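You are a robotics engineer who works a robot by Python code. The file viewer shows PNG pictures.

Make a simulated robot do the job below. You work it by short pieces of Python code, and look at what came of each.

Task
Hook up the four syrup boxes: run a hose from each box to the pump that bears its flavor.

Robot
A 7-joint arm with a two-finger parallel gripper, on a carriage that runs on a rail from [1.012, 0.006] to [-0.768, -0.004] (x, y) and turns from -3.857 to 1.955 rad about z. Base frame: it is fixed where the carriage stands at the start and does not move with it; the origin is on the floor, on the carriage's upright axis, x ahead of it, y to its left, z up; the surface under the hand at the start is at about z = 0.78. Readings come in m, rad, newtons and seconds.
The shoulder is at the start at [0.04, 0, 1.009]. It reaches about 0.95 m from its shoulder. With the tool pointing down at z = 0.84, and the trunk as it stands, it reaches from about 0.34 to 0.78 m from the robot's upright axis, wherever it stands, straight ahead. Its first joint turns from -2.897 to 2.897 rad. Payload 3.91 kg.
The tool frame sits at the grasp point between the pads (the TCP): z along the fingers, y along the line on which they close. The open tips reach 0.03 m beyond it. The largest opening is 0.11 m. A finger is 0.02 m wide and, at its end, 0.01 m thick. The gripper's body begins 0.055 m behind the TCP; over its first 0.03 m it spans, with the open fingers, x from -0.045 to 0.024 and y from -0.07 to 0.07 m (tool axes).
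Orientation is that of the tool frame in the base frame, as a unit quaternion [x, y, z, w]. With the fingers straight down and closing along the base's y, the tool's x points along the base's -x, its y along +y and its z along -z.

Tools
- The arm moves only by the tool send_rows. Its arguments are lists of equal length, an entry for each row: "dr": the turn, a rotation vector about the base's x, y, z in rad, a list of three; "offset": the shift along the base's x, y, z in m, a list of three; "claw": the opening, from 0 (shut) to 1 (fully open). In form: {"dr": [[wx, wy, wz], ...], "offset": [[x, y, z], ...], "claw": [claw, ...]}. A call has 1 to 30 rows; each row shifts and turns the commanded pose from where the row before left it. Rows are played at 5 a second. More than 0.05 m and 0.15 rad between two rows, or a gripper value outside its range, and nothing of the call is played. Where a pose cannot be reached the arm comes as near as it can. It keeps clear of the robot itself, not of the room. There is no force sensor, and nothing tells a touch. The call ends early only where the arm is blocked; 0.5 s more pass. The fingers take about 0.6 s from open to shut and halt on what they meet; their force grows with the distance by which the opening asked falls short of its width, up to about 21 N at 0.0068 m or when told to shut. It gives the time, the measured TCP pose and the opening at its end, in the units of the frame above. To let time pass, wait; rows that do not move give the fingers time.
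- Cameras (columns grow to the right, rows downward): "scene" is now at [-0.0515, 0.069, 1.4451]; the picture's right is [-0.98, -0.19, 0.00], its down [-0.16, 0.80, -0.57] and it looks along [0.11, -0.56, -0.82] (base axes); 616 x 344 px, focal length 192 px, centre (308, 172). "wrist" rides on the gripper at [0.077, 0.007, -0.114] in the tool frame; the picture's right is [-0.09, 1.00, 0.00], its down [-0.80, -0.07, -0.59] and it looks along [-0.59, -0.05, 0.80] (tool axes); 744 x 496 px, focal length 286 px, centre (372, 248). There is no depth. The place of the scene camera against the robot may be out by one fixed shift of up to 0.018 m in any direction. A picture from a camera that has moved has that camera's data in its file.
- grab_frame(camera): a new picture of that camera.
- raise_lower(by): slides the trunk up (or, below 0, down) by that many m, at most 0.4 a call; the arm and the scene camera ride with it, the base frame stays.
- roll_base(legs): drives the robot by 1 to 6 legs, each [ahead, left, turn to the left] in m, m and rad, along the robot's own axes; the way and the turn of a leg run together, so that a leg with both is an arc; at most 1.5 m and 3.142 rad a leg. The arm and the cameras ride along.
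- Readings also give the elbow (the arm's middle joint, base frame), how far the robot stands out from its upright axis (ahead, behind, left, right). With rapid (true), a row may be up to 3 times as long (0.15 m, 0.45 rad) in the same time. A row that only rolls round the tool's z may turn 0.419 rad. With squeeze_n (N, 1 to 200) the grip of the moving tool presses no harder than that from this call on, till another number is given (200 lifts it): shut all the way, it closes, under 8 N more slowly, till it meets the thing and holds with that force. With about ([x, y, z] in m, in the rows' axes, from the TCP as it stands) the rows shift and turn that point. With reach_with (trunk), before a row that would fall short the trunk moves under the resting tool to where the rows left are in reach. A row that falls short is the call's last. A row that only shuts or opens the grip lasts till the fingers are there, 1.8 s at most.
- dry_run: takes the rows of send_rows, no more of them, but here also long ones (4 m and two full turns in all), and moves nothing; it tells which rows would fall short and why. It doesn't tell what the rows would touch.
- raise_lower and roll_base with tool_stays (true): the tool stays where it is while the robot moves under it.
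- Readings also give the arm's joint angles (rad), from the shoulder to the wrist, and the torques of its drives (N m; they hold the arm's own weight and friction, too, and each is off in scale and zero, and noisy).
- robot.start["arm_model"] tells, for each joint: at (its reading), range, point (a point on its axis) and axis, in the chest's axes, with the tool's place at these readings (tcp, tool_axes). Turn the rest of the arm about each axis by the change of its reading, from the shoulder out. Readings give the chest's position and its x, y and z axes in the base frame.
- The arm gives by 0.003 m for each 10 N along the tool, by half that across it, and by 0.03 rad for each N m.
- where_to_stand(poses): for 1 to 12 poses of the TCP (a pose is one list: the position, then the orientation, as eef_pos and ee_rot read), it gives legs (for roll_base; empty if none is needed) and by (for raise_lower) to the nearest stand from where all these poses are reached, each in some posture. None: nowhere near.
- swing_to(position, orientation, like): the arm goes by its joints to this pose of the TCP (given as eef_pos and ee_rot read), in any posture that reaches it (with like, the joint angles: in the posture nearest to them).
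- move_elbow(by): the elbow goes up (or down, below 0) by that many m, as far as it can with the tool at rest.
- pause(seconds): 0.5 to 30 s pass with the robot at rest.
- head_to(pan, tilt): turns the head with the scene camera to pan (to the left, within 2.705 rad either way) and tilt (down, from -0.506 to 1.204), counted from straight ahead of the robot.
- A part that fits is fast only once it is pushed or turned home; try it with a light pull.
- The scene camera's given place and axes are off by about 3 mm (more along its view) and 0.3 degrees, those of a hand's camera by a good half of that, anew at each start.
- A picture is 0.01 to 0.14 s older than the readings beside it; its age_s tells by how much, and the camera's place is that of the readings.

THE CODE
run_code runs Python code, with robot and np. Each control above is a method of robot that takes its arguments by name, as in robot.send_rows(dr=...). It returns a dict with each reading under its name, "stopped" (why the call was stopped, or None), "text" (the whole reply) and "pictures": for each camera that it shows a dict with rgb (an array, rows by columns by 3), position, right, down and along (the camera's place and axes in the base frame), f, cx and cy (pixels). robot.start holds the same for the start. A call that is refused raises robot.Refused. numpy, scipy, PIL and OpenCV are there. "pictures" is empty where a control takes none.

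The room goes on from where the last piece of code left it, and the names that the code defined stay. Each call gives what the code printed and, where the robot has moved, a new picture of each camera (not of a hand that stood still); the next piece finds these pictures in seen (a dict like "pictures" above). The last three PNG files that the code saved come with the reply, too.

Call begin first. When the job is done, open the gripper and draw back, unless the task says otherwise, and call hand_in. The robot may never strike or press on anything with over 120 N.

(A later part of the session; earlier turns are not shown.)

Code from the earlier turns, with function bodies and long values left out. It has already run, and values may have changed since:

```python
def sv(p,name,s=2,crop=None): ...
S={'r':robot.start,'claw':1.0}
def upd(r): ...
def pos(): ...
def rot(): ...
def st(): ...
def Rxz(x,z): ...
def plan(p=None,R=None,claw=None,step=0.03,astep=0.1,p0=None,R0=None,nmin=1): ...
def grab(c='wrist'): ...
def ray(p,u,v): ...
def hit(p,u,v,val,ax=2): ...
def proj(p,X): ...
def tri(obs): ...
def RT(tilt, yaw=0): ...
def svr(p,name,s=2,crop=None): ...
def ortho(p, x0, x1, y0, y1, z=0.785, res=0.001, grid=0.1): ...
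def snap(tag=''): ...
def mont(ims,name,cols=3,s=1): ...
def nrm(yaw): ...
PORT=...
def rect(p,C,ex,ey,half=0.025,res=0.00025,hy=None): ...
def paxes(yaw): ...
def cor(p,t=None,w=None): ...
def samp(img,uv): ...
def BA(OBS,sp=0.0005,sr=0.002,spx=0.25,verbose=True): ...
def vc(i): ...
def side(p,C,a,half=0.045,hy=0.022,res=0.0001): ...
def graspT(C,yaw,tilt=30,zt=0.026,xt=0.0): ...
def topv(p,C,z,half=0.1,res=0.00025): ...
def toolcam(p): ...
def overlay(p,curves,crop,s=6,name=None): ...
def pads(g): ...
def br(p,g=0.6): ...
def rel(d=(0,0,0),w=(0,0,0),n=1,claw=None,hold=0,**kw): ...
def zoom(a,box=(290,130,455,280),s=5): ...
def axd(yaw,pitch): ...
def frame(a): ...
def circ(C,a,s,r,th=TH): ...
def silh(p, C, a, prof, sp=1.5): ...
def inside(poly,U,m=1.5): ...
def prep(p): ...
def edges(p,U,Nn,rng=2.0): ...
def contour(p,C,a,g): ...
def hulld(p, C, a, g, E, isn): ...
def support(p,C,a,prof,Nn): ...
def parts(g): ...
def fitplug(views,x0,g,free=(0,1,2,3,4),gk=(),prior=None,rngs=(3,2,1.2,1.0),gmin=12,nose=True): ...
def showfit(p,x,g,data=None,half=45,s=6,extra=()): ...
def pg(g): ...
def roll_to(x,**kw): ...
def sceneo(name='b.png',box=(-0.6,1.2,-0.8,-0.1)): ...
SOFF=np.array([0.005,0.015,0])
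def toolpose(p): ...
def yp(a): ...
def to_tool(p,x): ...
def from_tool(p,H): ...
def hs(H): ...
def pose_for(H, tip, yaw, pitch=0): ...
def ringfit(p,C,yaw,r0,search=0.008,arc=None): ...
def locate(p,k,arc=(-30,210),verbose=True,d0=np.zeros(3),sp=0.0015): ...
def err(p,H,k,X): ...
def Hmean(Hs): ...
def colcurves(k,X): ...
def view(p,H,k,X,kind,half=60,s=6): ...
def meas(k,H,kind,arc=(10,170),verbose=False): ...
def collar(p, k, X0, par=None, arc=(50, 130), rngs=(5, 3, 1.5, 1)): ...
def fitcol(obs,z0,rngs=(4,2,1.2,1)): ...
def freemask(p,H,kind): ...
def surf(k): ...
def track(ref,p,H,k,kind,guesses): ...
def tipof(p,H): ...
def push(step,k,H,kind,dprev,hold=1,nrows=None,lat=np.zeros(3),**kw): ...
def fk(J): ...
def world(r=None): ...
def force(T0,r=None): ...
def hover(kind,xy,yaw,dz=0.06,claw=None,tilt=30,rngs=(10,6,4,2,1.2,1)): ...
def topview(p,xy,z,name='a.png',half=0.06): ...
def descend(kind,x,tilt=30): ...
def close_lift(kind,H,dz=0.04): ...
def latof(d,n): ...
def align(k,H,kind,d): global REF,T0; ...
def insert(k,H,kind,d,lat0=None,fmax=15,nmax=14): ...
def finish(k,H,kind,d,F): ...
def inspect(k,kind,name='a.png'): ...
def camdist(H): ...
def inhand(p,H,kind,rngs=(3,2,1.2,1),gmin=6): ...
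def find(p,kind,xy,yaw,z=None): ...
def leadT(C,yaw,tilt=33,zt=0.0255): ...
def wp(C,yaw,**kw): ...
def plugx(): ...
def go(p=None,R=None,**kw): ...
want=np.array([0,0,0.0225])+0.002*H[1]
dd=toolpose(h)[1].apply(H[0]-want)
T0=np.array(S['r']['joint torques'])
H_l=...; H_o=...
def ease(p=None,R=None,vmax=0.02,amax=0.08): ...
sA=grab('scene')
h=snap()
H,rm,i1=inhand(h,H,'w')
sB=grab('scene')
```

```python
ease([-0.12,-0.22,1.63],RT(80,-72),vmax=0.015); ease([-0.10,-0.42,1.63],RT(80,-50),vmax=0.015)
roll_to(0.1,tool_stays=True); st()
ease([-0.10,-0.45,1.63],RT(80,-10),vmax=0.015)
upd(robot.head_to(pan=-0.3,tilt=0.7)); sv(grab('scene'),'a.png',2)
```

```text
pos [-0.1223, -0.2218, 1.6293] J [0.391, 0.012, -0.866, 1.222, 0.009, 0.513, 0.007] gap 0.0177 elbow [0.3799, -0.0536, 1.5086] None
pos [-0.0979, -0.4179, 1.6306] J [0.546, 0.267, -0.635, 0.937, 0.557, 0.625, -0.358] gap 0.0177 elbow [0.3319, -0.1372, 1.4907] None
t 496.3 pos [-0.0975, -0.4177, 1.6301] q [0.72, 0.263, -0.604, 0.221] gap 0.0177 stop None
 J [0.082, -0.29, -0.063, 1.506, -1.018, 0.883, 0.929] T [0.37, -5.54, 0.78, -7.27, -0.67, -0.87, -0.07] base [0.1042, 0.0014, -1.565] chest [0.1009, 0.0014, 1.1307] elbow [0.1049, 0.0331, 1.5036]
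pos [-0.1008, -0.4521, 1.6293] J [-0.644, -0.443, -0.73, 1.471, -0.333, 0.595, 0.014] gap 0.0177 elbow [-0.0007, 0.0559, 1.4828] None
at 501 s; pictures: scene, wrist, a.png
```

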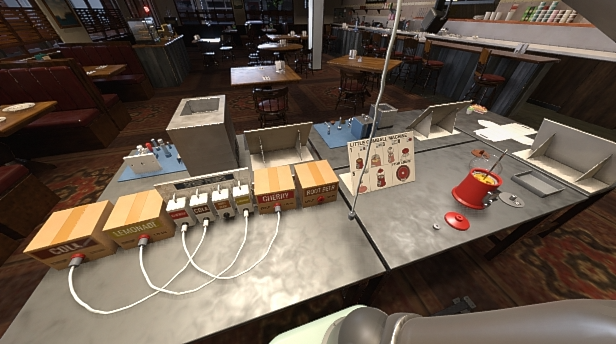

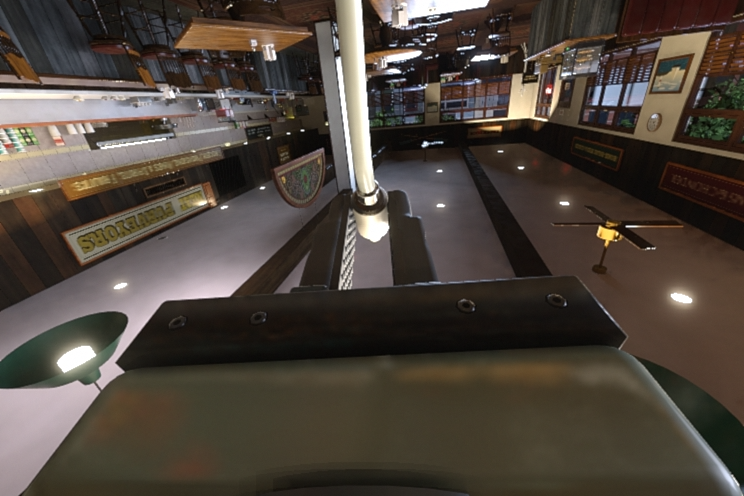

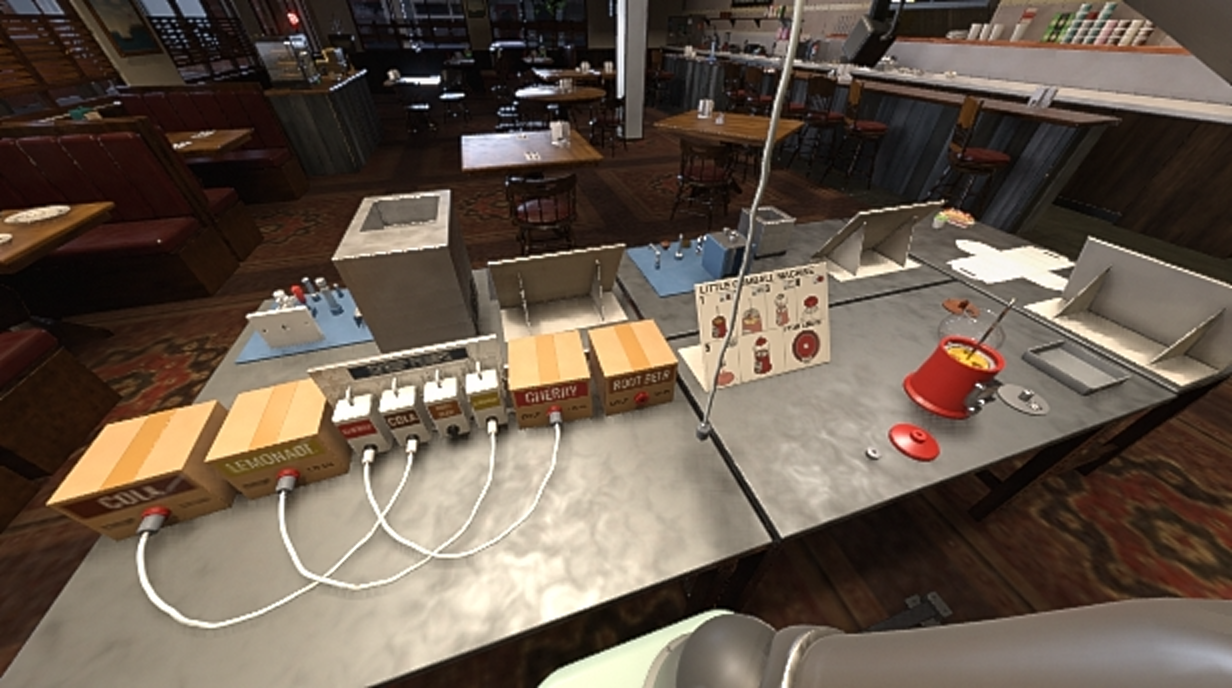

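```python
ease([-0.10,-0.48,1.62],RT(75,5),vmax=0.015)
roll_to(-0.2,tool_stays=True); st()
ease([-0.10,-0.48,1.62],RT(70,20),vmax=0.015)
roll_to(-0.45,tool_stays=True); st()
upd(robot.head_to(pan=0.4,tilt=0.8)); upd(robot.pause(seconds=3))
ss=[]
for i in range(4):
    ss.append(grab('scene')); upd(robot.pause(seconds=0.5))
mont([s['rgb'] for s in ss],'a.png',2,1.5)
```

```text
pos [-0.0994, -0.4774, 1.6198] J [-1.068, -0.515, -1.004, 1.309, -0.206, 0.789, -0.257] gap 0.0177 elbow [-0.0646, 0.016, 1.4739] None
t 509.5 pos [-0.0982, -0.4785, 1.62] q [0.537, 0.583, -0.411, 0.45] gap 0.0177 stop None
 J [-0.539, -0.278, -0.127, 1.47, -0.52, 0.709, 0.466] T [-0.4, -5.51, 0.47, -7.62, -0.13, -1.18, -0.14] base [-0.1981, 0.0, -1.569] chest [-0.2004, -0.0008, 1.1312] elbow [-0.2402, 0.0133, 1.5058]
pos [-0.1004, -0.4802, 1.6215] J [-0.806, -0.276, -0.435, 1.382, -0.103, 0.785, -0.021] gap 0.0177 elbow [-0.2601, -0.0064, 1.5043] None
t 517.2 pos [-0.0991, -0.4798, 1.6203] q [0.471, 0.67, -0.329, 0.471] gap 0.0177 stop None
 J [-0.829, 0.098, 0.014, 1.038, -0.595, 0.92, 0.572] T [-0.1, -12.84, 0.23, -7.45, -0.43, -1.05, -0.06] base [-0.4552, -0.0029, -1.572] chest [-0.4526, -0.0022, 1.1302] elbow [-0.3939, -0.0919, 1.5059]
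at 524 s; pictures: scene, wrist, a.png
```

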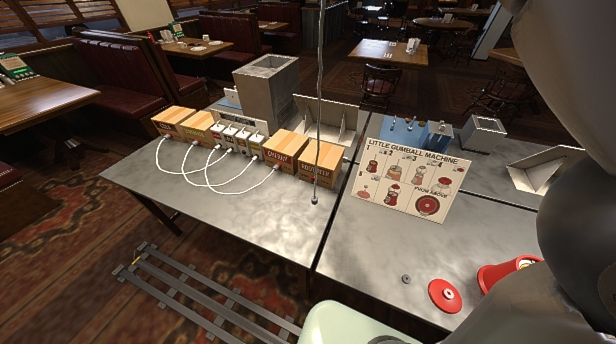

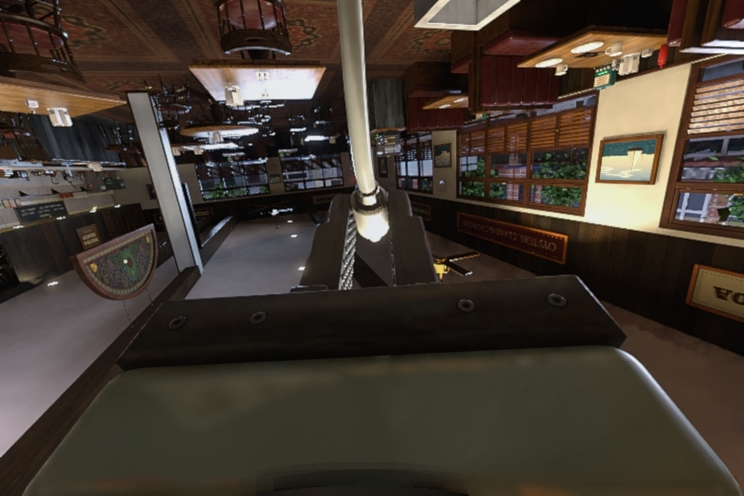

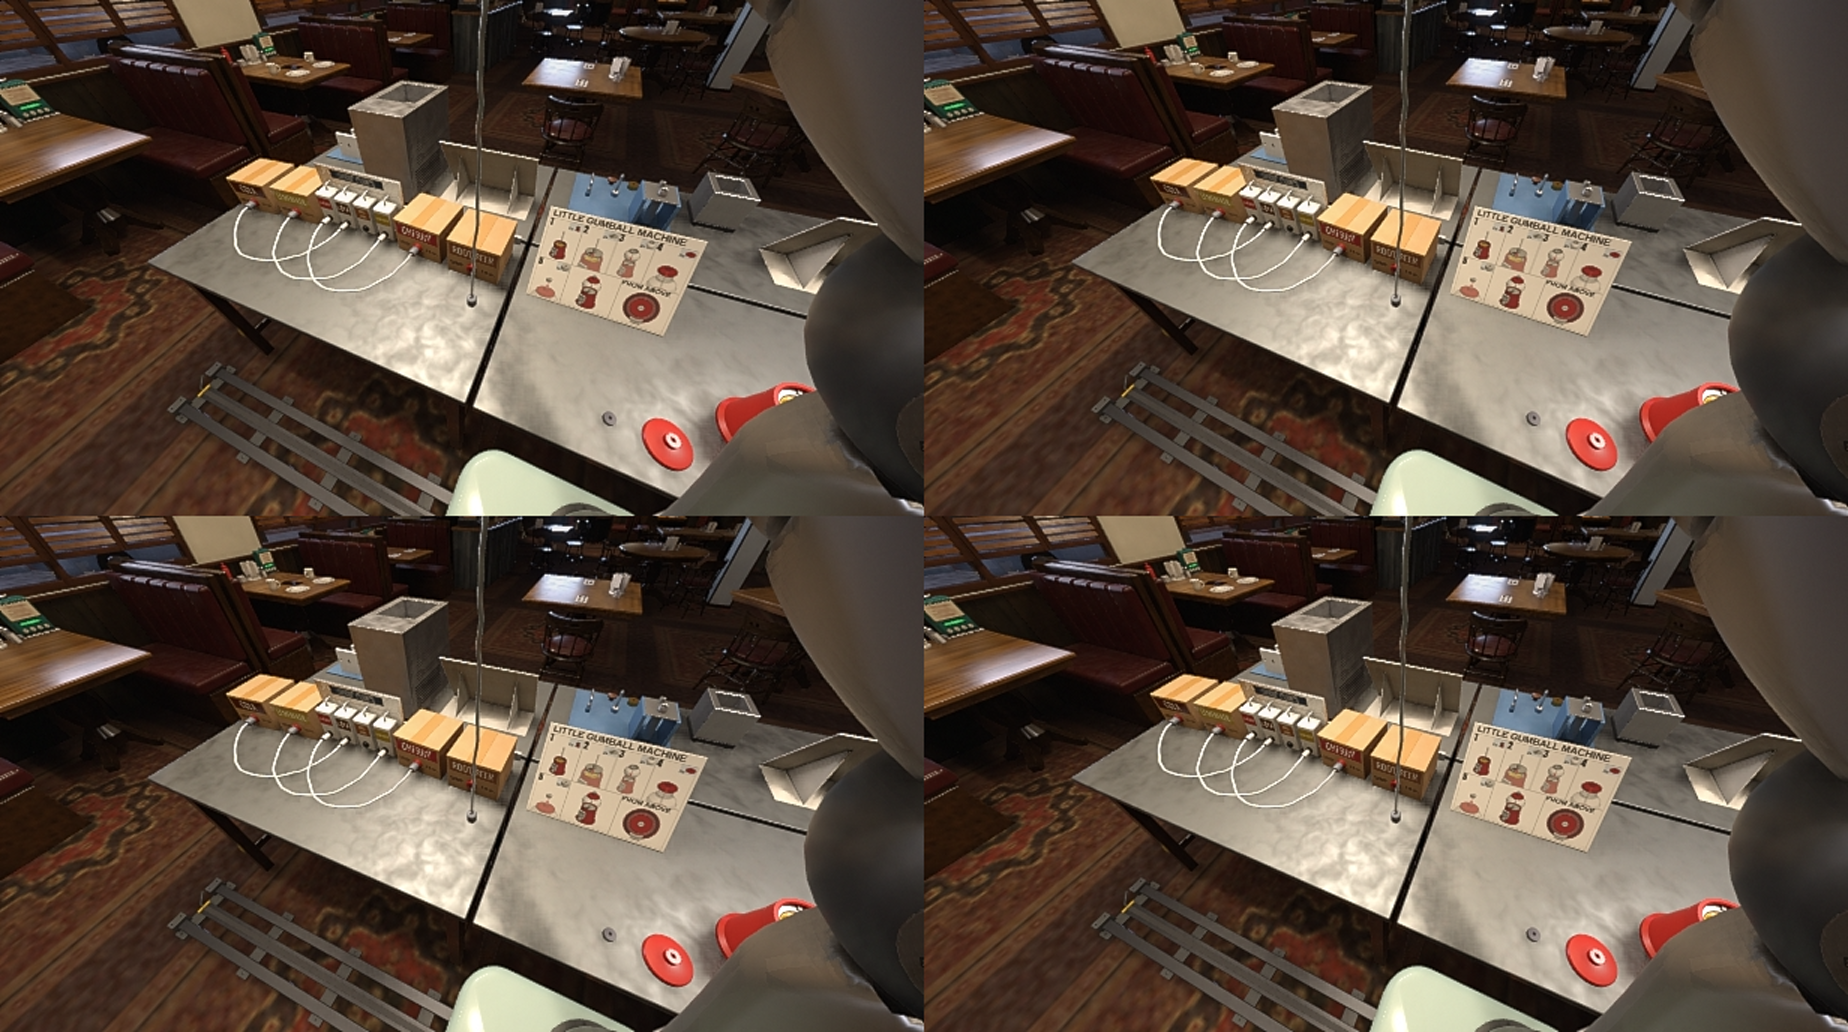

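```python
s=dict(ss[-1]); s['position']=s['position']+SOFF; print(hit(s,314,200,-0.455,1))
ease([-0.09,-0.48,1.54],RT(68,22),vmax=0.012); sA=grab('scene')
ease([0.01,-0.48,1.485],RT(62,28),vmax=0.012); sB=grab('scene')
ease([0.09,-0.48,1.41],RT(58,32),vmax=0.012); sC=grab('scene')
mont([s_['rgb'][60:300,180:420] for s_ in (sA,sB,sC)],'a.png',3,2.5)
```

```text
[-0.0995 -0.455   0.9217]
pos [-0.0901, -0.4801, 1.5398] J [-0.822, 0.021, 0.016, 1.351, -0.654, 0.733, 0.7] gap 0.0177 elbow [-0.4179, -0.0719, 1.5087] None
pos [0.0104, -0.4801, 1.4851] J [-0.871, 0.209, 0.082, 1.225, -0.618, 0.759, 0.686] gap 0.0177 elbow [-0.3638, -0.1139, 1.4931] None
pos [0.09, -0.4799, 1.4111] J [-0.934, 0.389, 0.103, 1.14, -0.641, 0.759, 0.726] gap 0.0177 elbow [-0.3053, -0.1478, 1.4698] None
at 533 s; pictures: scene, wrist, a.png
```

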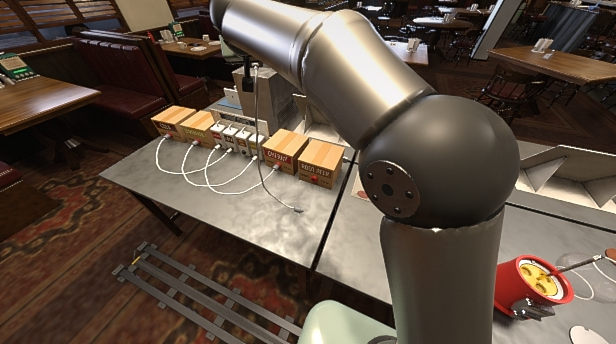

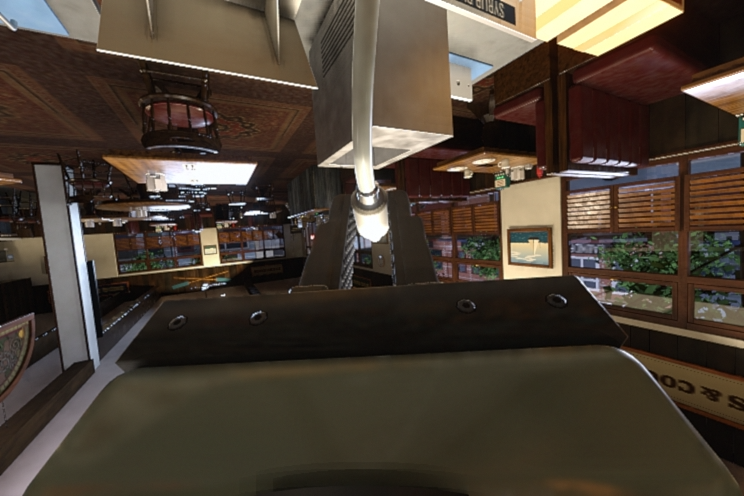

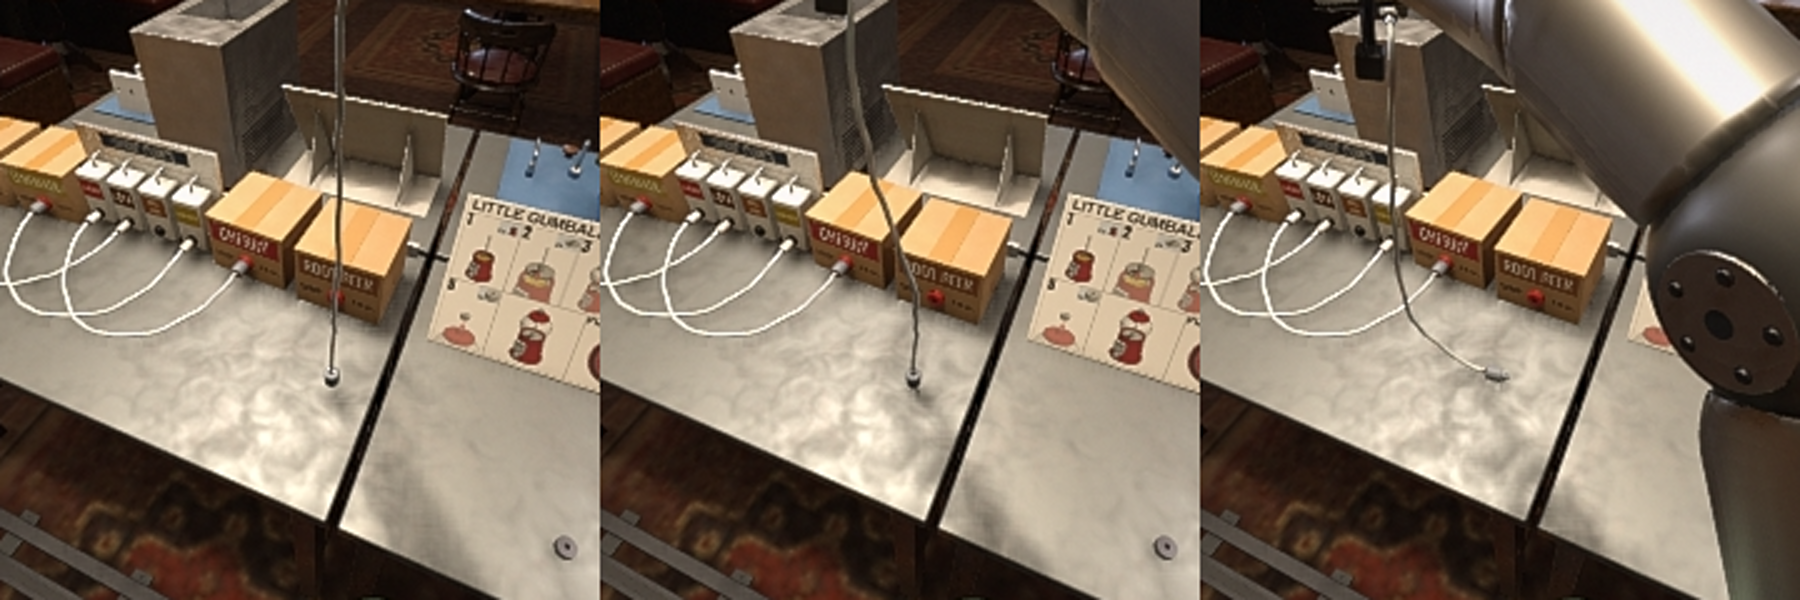

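```python
print(st())
print(pos(), rot())
```

```text
t 533.0 pos [0.09, -0.4799, 1.4111] q [0.425, 0.767, -0.236, 0.419] gap 0.0177 stop None
 J [-0.934, 0.389, 0.103, 1.14, -0.641, 0.759, 0.726] T [0.57, -19.49, 0.74, -8.31, -0.27, -0.69, -0.14] base [-0.4553, -0.0029, -1.572] chest [-0.4527, -0.0021, 1.1302] elbow [-0.3053, -0.1478, 1.4698]
None
[ 0.09   -0.4799  1.4111] Rotation.from_matrix(array([[-0.2877,  0.8496,  0.4421],
                            [ 0.4541,  0.5274, -0.7181],
                            [-0.8432, -0.0059, -0.5376]]))
at 533 s; pictures: none, as the robot has not moved
```

```python
from PIL import Image
a=grab('scene'); b=grab('wrist')
Image.fromarray(a['rgb']).resize((1232,688),Image.LANCZOS).save('a.png')
Image.fromarray(b['rgb']).save('b.png')
```

```text
at 534 s; pictures: a.png, b.png
```

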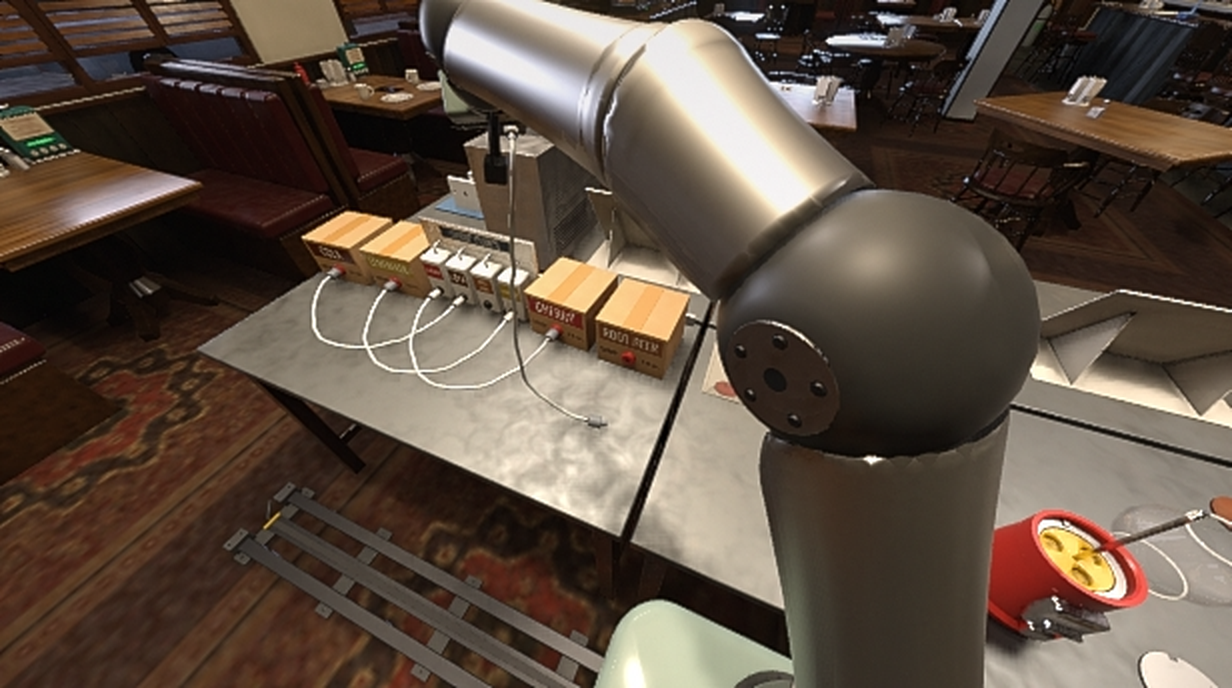

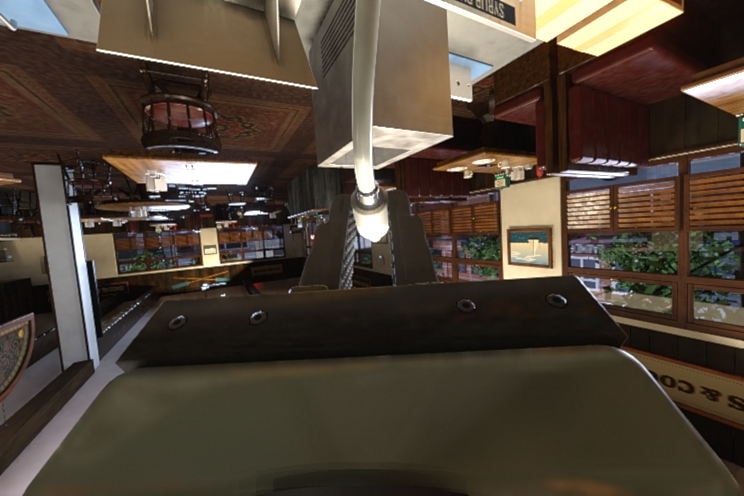

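```python
r=roll_to(-0.30,tool_stays=True); st()
ease(np.array([0.24,-0.48,1.28]),RT(50,25))
a=grab('scene')
Image.fromarray(a['rgb']).resize((1232,688),Image.LANCZOS).save('a.png')
```

```text
t 538.2 pos [0.0889, -0.4809, 1.4107] q [0.425, 0.767, -0.236, 0.419] gap 0.0177 stop None
 J [-0.716, 0.042, 0.084, 1.6, -0.417, 0.546, 0.487] T [0.28, -12.95, 0.26, -8.48, -0.06, -0.9, -0.13] base [-0.2945, -0.0039, -1.571] chest [-0.2959, -0.0018, 1.1306] elbow [-0.2617, -0.0786, 1.507]
pos [0.2404, -0.4796, 1.2811] J [-0.97, 0.442, 0.058, 1.365, -0.763, 0.689, 1.018] gap 0.0177 elbow [-0.133, -0.1502, 1.4574] None
at 542 s; pictures: scene, wrist, a.png
```

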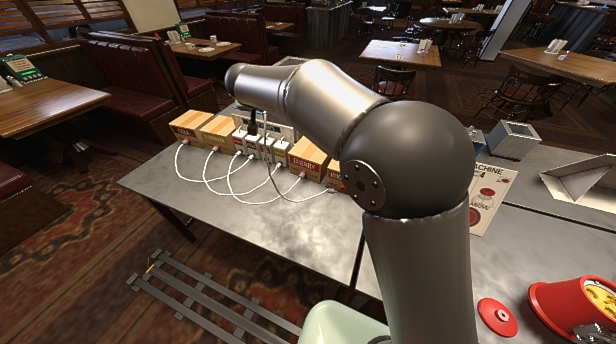

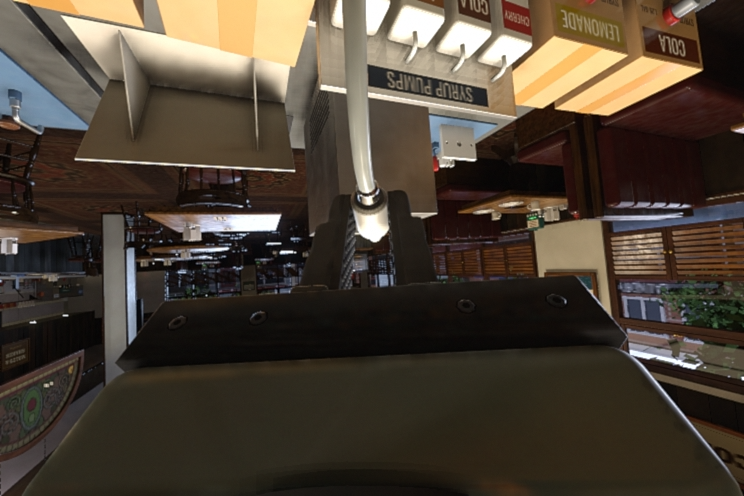

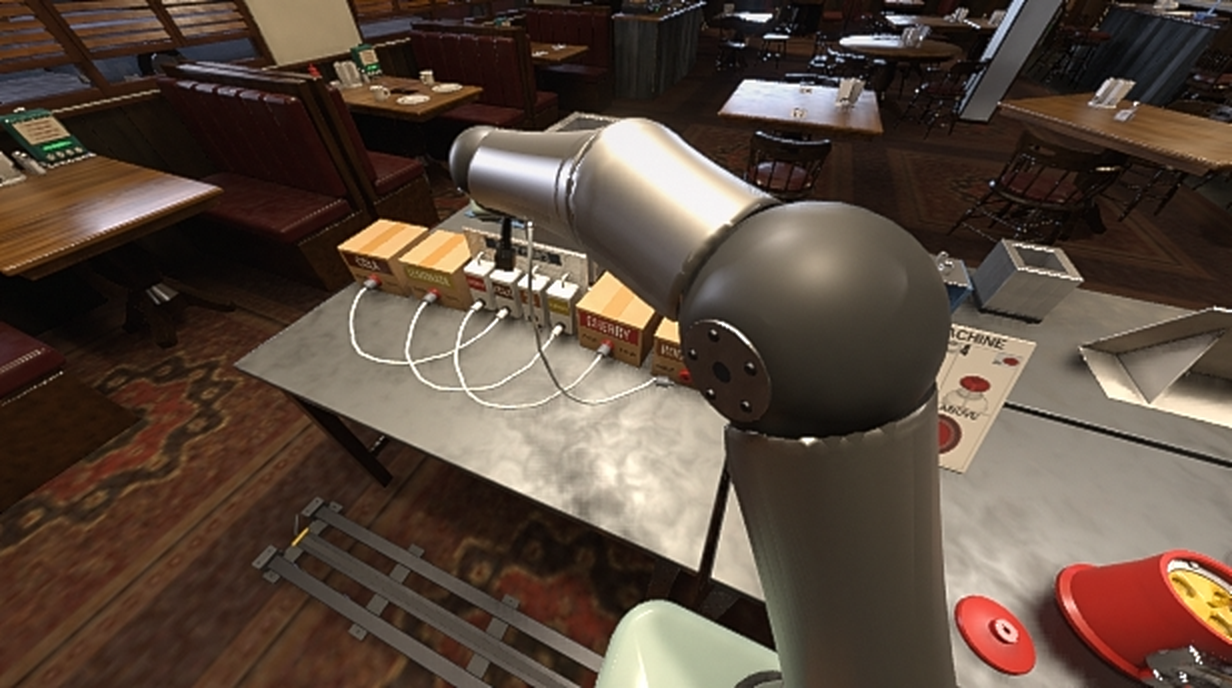

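```python
s=sceneo('b.png',box=(-0.3,0.9,-0.8,-0.1))
Image.fromarray(s['rgb'][140:230,240:380]).resize((1120,720),Image.LANCZOS).save('a.png')
```

```text
at 542 s; pictures: b.png, a.png
```

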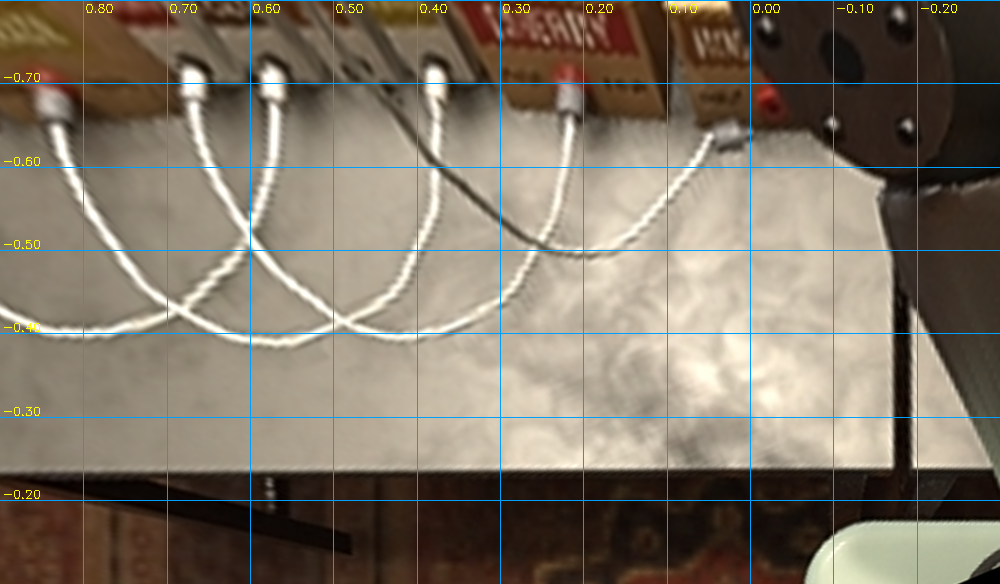

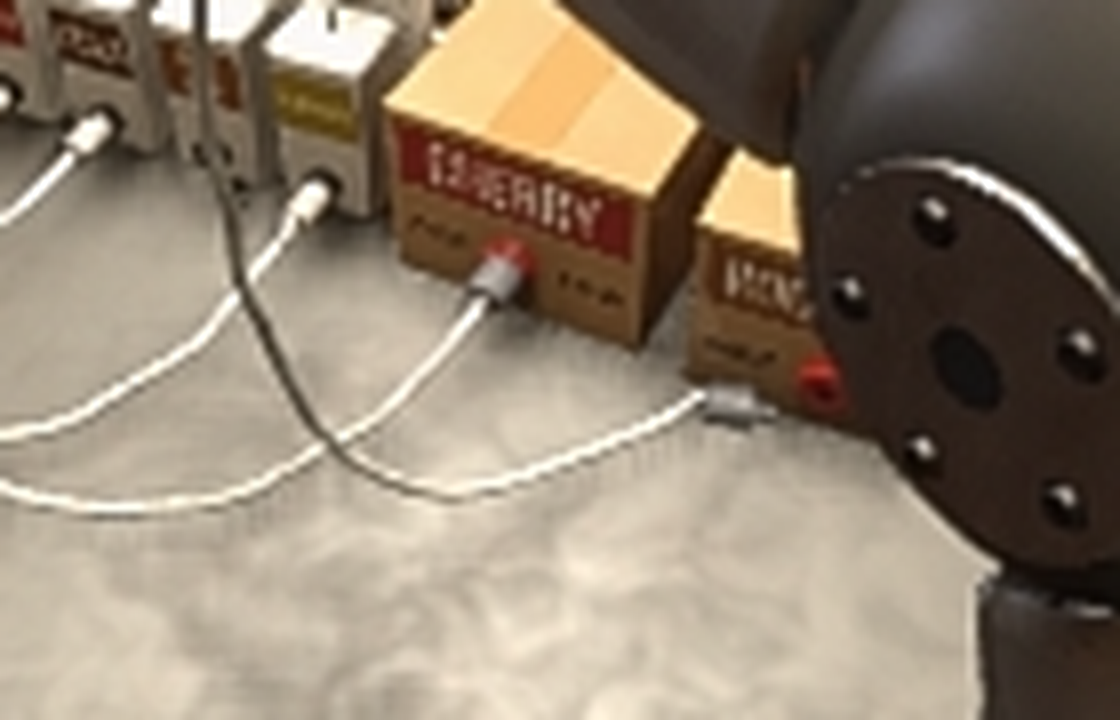

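```python
ease(np.array([0.09,-0.37,1.40]),RT(55,25),vmax=0.015)
robot.pause(seconds=1.5)
r=upd(robot.head_to(pan=0.5,tilt=0.85))
s=sceneo('b.png',box=(-0.3,0.9,-0.8,-0.1))
Image.fromarray(s['rgb']).resize((1232,688),Image.LANCZOS).save('a.png')
```

```text
pos [0.091, -0.3689, 1.398] J [-0.984, -0.094, 0.073, 1.756, -0.74, 0.782, 0.974] gap 0.0177 elbow [-0.2963, -0.0387, 1.5113] None
at 550 s; pictures: scene, wrist, b.png, a.png
```

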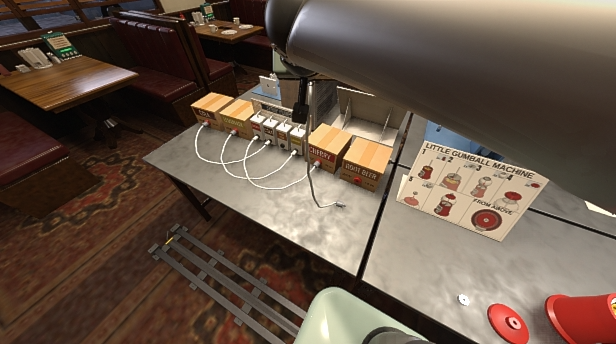

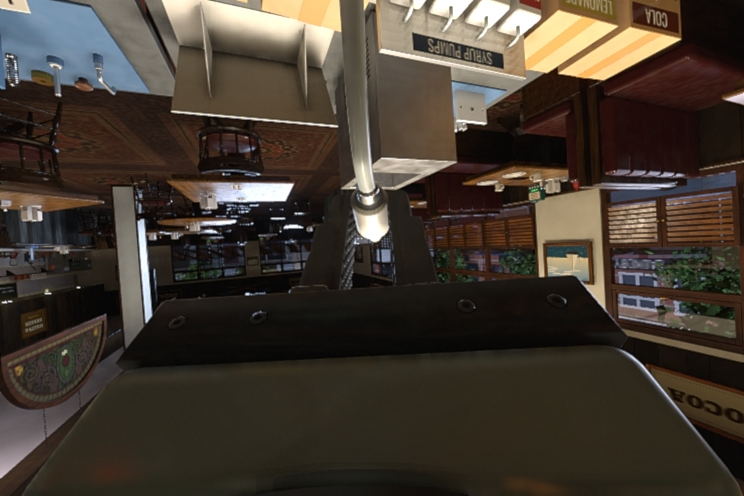

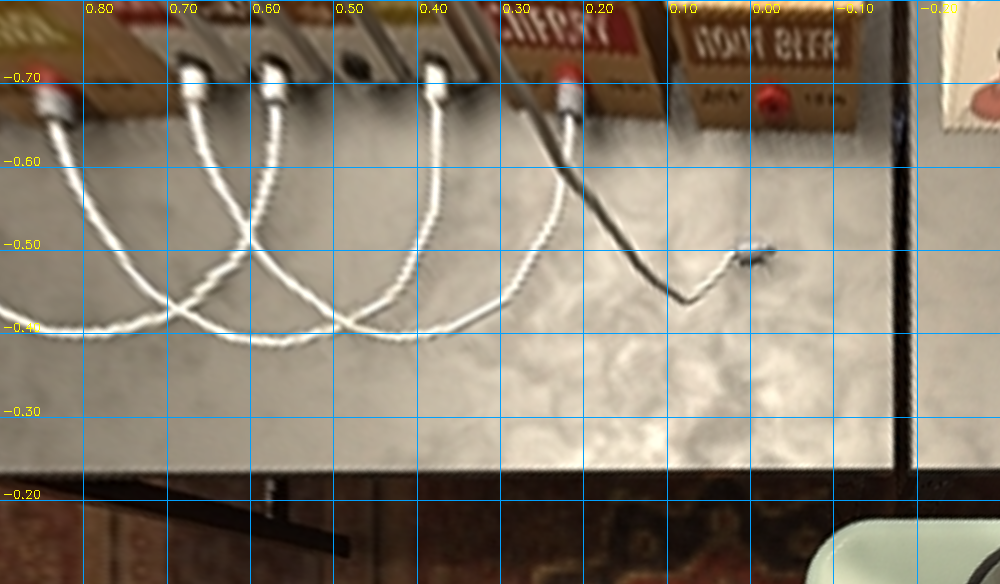

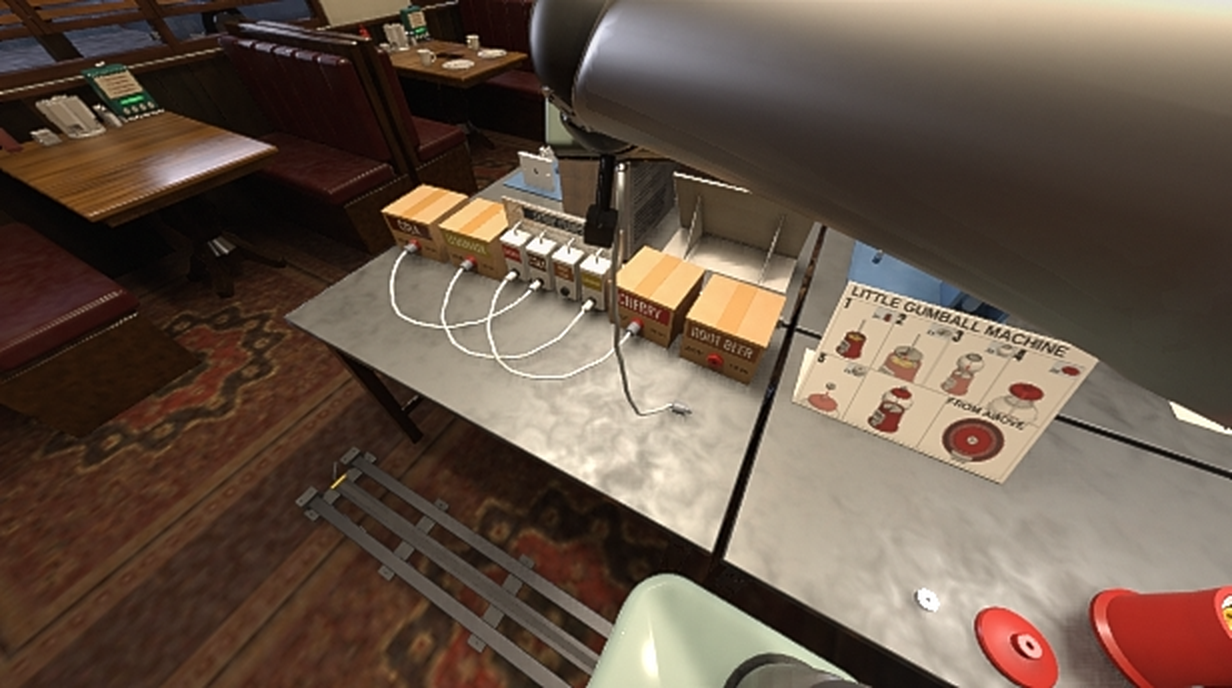

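```python
ims=[]
def mp(box=(-0.3,0.7,-0.75,-0.2)):
    s=grab('scene'); s=dict(s); s['position']=s['position']+SOFF
    return ortho(s,*box,0.787,0.0018)
for p_,R_ in [((0.17,-0.37,1.335),RT(52,25)),((0.25,-0.37,1.27),RT(48,25))]:
    ease(np.array(p_),R_,vmax=0.015); ims.append(mp())
robot.pause(seconds=1.5); ims.append(mp())
mont(ims,'b.png',2)
```

```text
pos [0.1689, -0.3696, 1.3361] J [-1.021, 0.108, 0.134, 1.691, -0.869, 0.771, 1.189] gap 0.0177 elbow [-0.2275, -0.079, 1.5054] None
pos [0.2506, -0.3696, 1.2685] J [-1.072, 0.349, 0.161, 1.518, -0.876, 0.812, 1.236] gap 0.0177 elbow [-0.1522, -0.1173, 1.4744] None
at 556 s; pictures: scene, wrist, b.png
```

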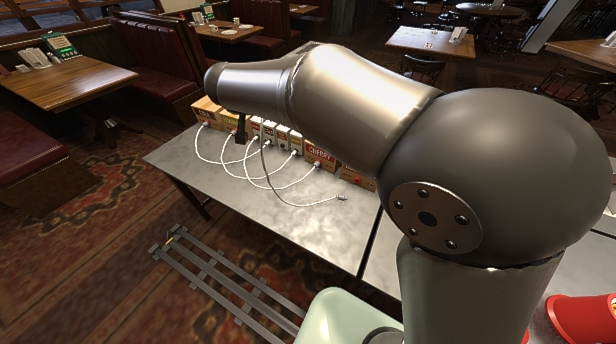

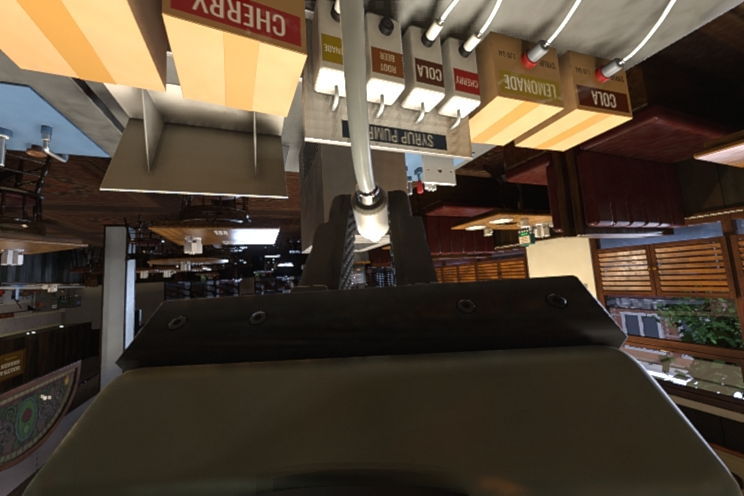

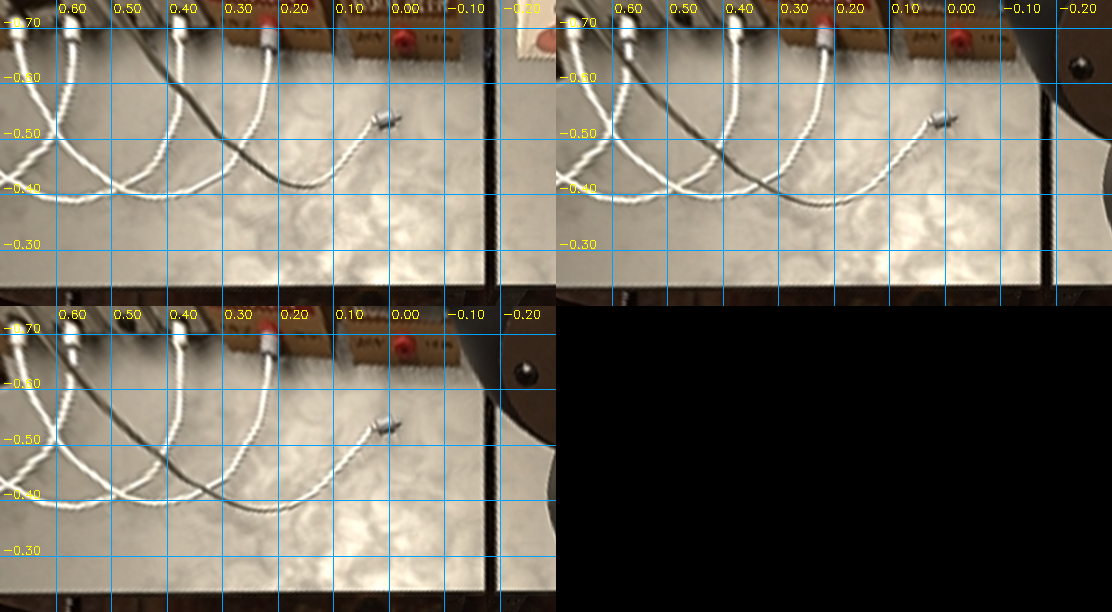

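```python
r=roll_to(-0.08,tool_stays=True); st()
upd(robot.head_to(pan=0.15,tilt=0.95))
ims=[]
for p_,R_ in [((0.36,-0.38,1.19),RT(42,20)),((0.45,-0.41,1.08),RT(36,12))]:
    ease(np.array(p_),R_,vmax=0.015); ims.append(mp())
mont(ims,'b.png',2)
```

```text
t 561.0 pos [0.2502, -0.3713, 1.27] q [0.49, 0.773, -0.218, 0.34] gap 0.0177 stop None
 J [-0.89, -0.14, 0.052, 2.105, -0.754, 0.543, 1.038] T [0.21, -8.66, -0.02, -7.7, -0.2, -0.53, -0.14] base [-0.082, 0.003, -1.574] chest [-0.0834, -0.0015, 1.1302] elbow [-0.0911, -0.0301, 1.5129]
pos [0.3595, -0.3797, 1.1896] J [-0.956, 0.22, 0.143, 1.888, -0.908, 0.654, 1.377] gap 0.0177 elbow [0.0166, -0.1066, 1.4935] None
pos [0.4509, -0.41, 1.0801] J [-1.026, 0.614, 0.124, 1.567, -0.89, 0.744, 1.511] gap 0.0177 elbow [0.133, -0.1686, 1.4168] None
at 569 s; pictures: scene, wrist, b.png
```

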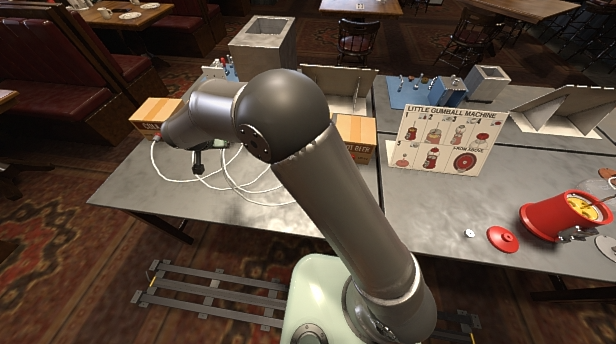

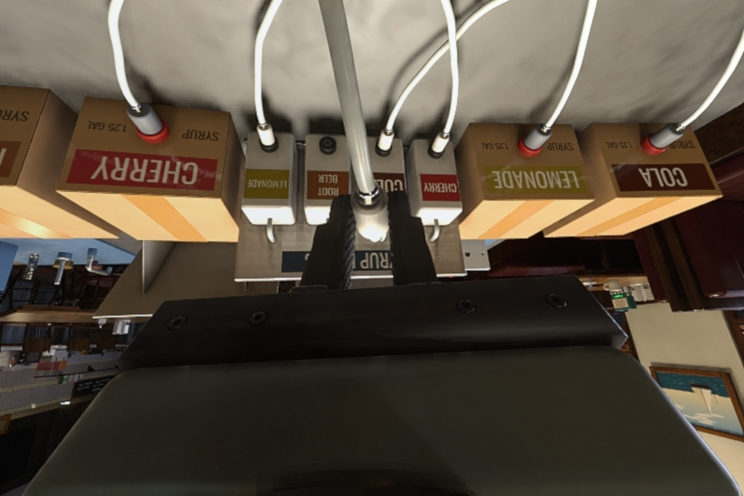

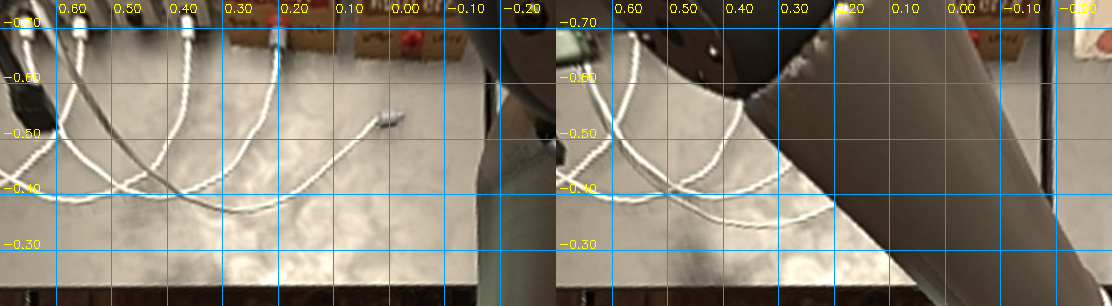

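```python
ease(np.array([0.45,-0.50,0.99]),RT(31,4),vmax=0.015)
r=roll_to(0.1,tool_stays=True); st()
r=upd(robot.raise_lower(by=-0.12,tool_stays=True)); st()
upd(robot.head_to(pan=0.0,tilt=0.95))
s=sceneo('b.png',box=(-0.3,0.9,-0.8,-0.1))
```

```text
pos [0.4498, -0.4995, 0.9904] J [-0.902, 0.887, 0.126, 1.3, -0.78, 0.763, 1.431] gap 0.0177 elbow [0.172, -0.2351, 1.3412] None
t 576.6 pos [0.45, -0.4994, 0.9908] q [0.659, 0.704, -0.18, 0.194] gap 0.0177 stop None
 J [-0.785, 0.586, -0.023, 1.887, -0.944, 0.403, 1.541] T [0.39, -20.65, 0.08, -5.52, -0.05, -0.1, -0.16] base [0.0973, -0.0001, -1.567] chest [0.0981, -0.0006, 1.1305] elbow [0.2705, -0.2107, 1.4289]
t 578.9 pos [0.4506, -0.4998, 0.9913] q [0.659, 0.704, -0.18, 0.194] gap 0.0177 stop None
 J [-0.644, 0.4, 0.155, 1.803, -0.707, 0.639, 1.225] T [-0.27, -18.0, 0.43, -6.45, -0.27, -0.29, -0.06] base [0.0974, -0.0001, -1.567] chest [0.0991, -0.0004, 1.0128] elbow [0.2128, -0.1798, 1.3484]
at 580 s; pictures: scene, wrist, b.png
```

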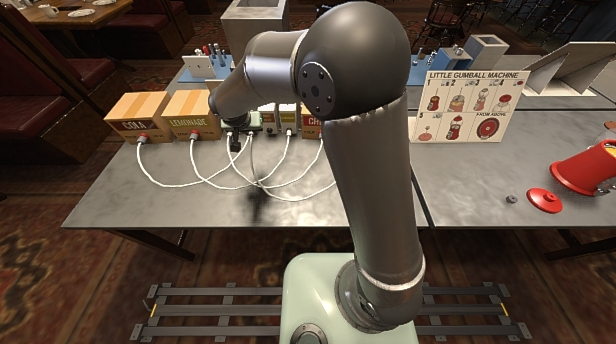

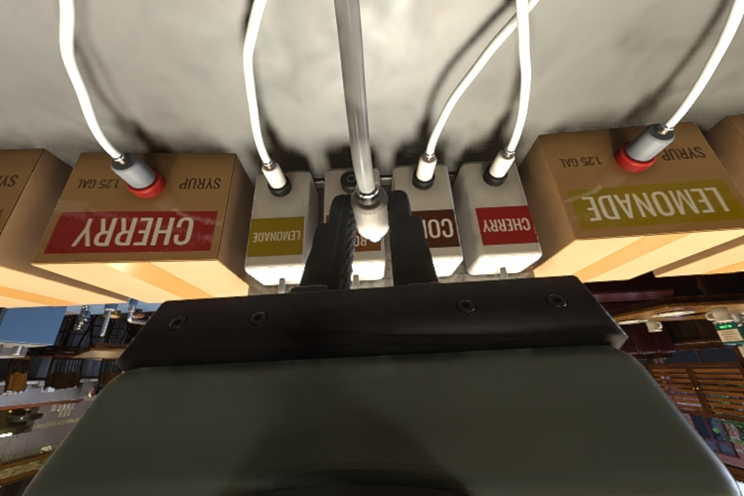

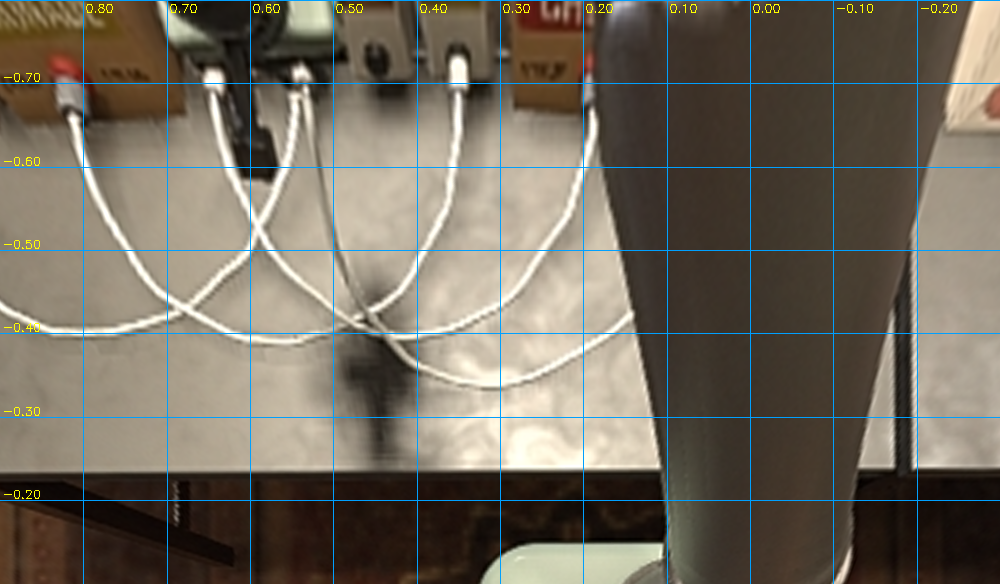

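```python
kind='w'; k='pRB'; C,yw=PORT[k]; ex,ey,n=paxes(yw)
print('before',hs(H),hs(H_l))
h=snap('pre'); H2,rm,i1=inhand(h,H,kind); print(hs(H2),rm); H=H2
p_,R_=pose_for(H,C-0.07*n+[0,0,0.05],yw); go(p_,R_,step=0.012,astep=0.07)
p_,R_=pose_for(H,C-0.035*n+[0,0,0.005],yw); go(p_,R_,step=0.012,astep=0.07)
p_,R_=pose_for(H,C-0.025*n,yw); go(p_,R_,step=0.006)
h,H,X,d=meas(k,H,kind,arc=(-30,210),verbose=True)
print(camdist(H_o),camdist(H_l),camdist(H))
Image.fromarray(view(h,H,k,X,kind,half=70,s=6)).save('a.png'); st()
```

```text
before C(mm) [-3.11  0.12 25.96] tilt 30.01 side -0.20 tip [-29.09   0.01  40.97] C(mm) [-2.16  0.2  25.02] tilt 29.62 side 0.48 tip [-28.24   0.46  39.84]
C(mm) [-2.16  0.19 24.76] tilt 29.72 side -0.25 tip [-28.21   0.06  39.63] 0.12237651374633382
  ring pRB [-0.59 -0.   -0.21] r 4.80 q 1.00 True
C(mm) [-2.37  0.14 25.09] tilt 29.51 side 0.02 tip [-28.48   0.15  39.87] rm 0.10 X off [-0.57  0.63  0.06] ['pRB'] eef [0.4287, -0.5971, 0.853]
  port-tip: along 24.09 side -1.19 up 0.96 mm; yaw err -0.35 pitch 0.15
0.15723688275849218 0.15860474534505256 0.15877555296181273
t 584.5 pos [0.4287, -0.5971, 0.853] q [0.681, 0.687, -0.182, 0.179] gap 0.0177 stop None
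 J [-0.6, 0.752, 0.035, 1.627, -0.791, 0.454, 1.279] T [-0.25, -22.71, -0.17, -6.36, -0.17, -0.23, -0.07] base [0.0974, -0.0001, -1.567] chest [0.0991, -0.0004, 1.0129] elbow [0.2635, -0.2762, 1.2634]
at 584 s; pictures: scene, wrist, a.png
```

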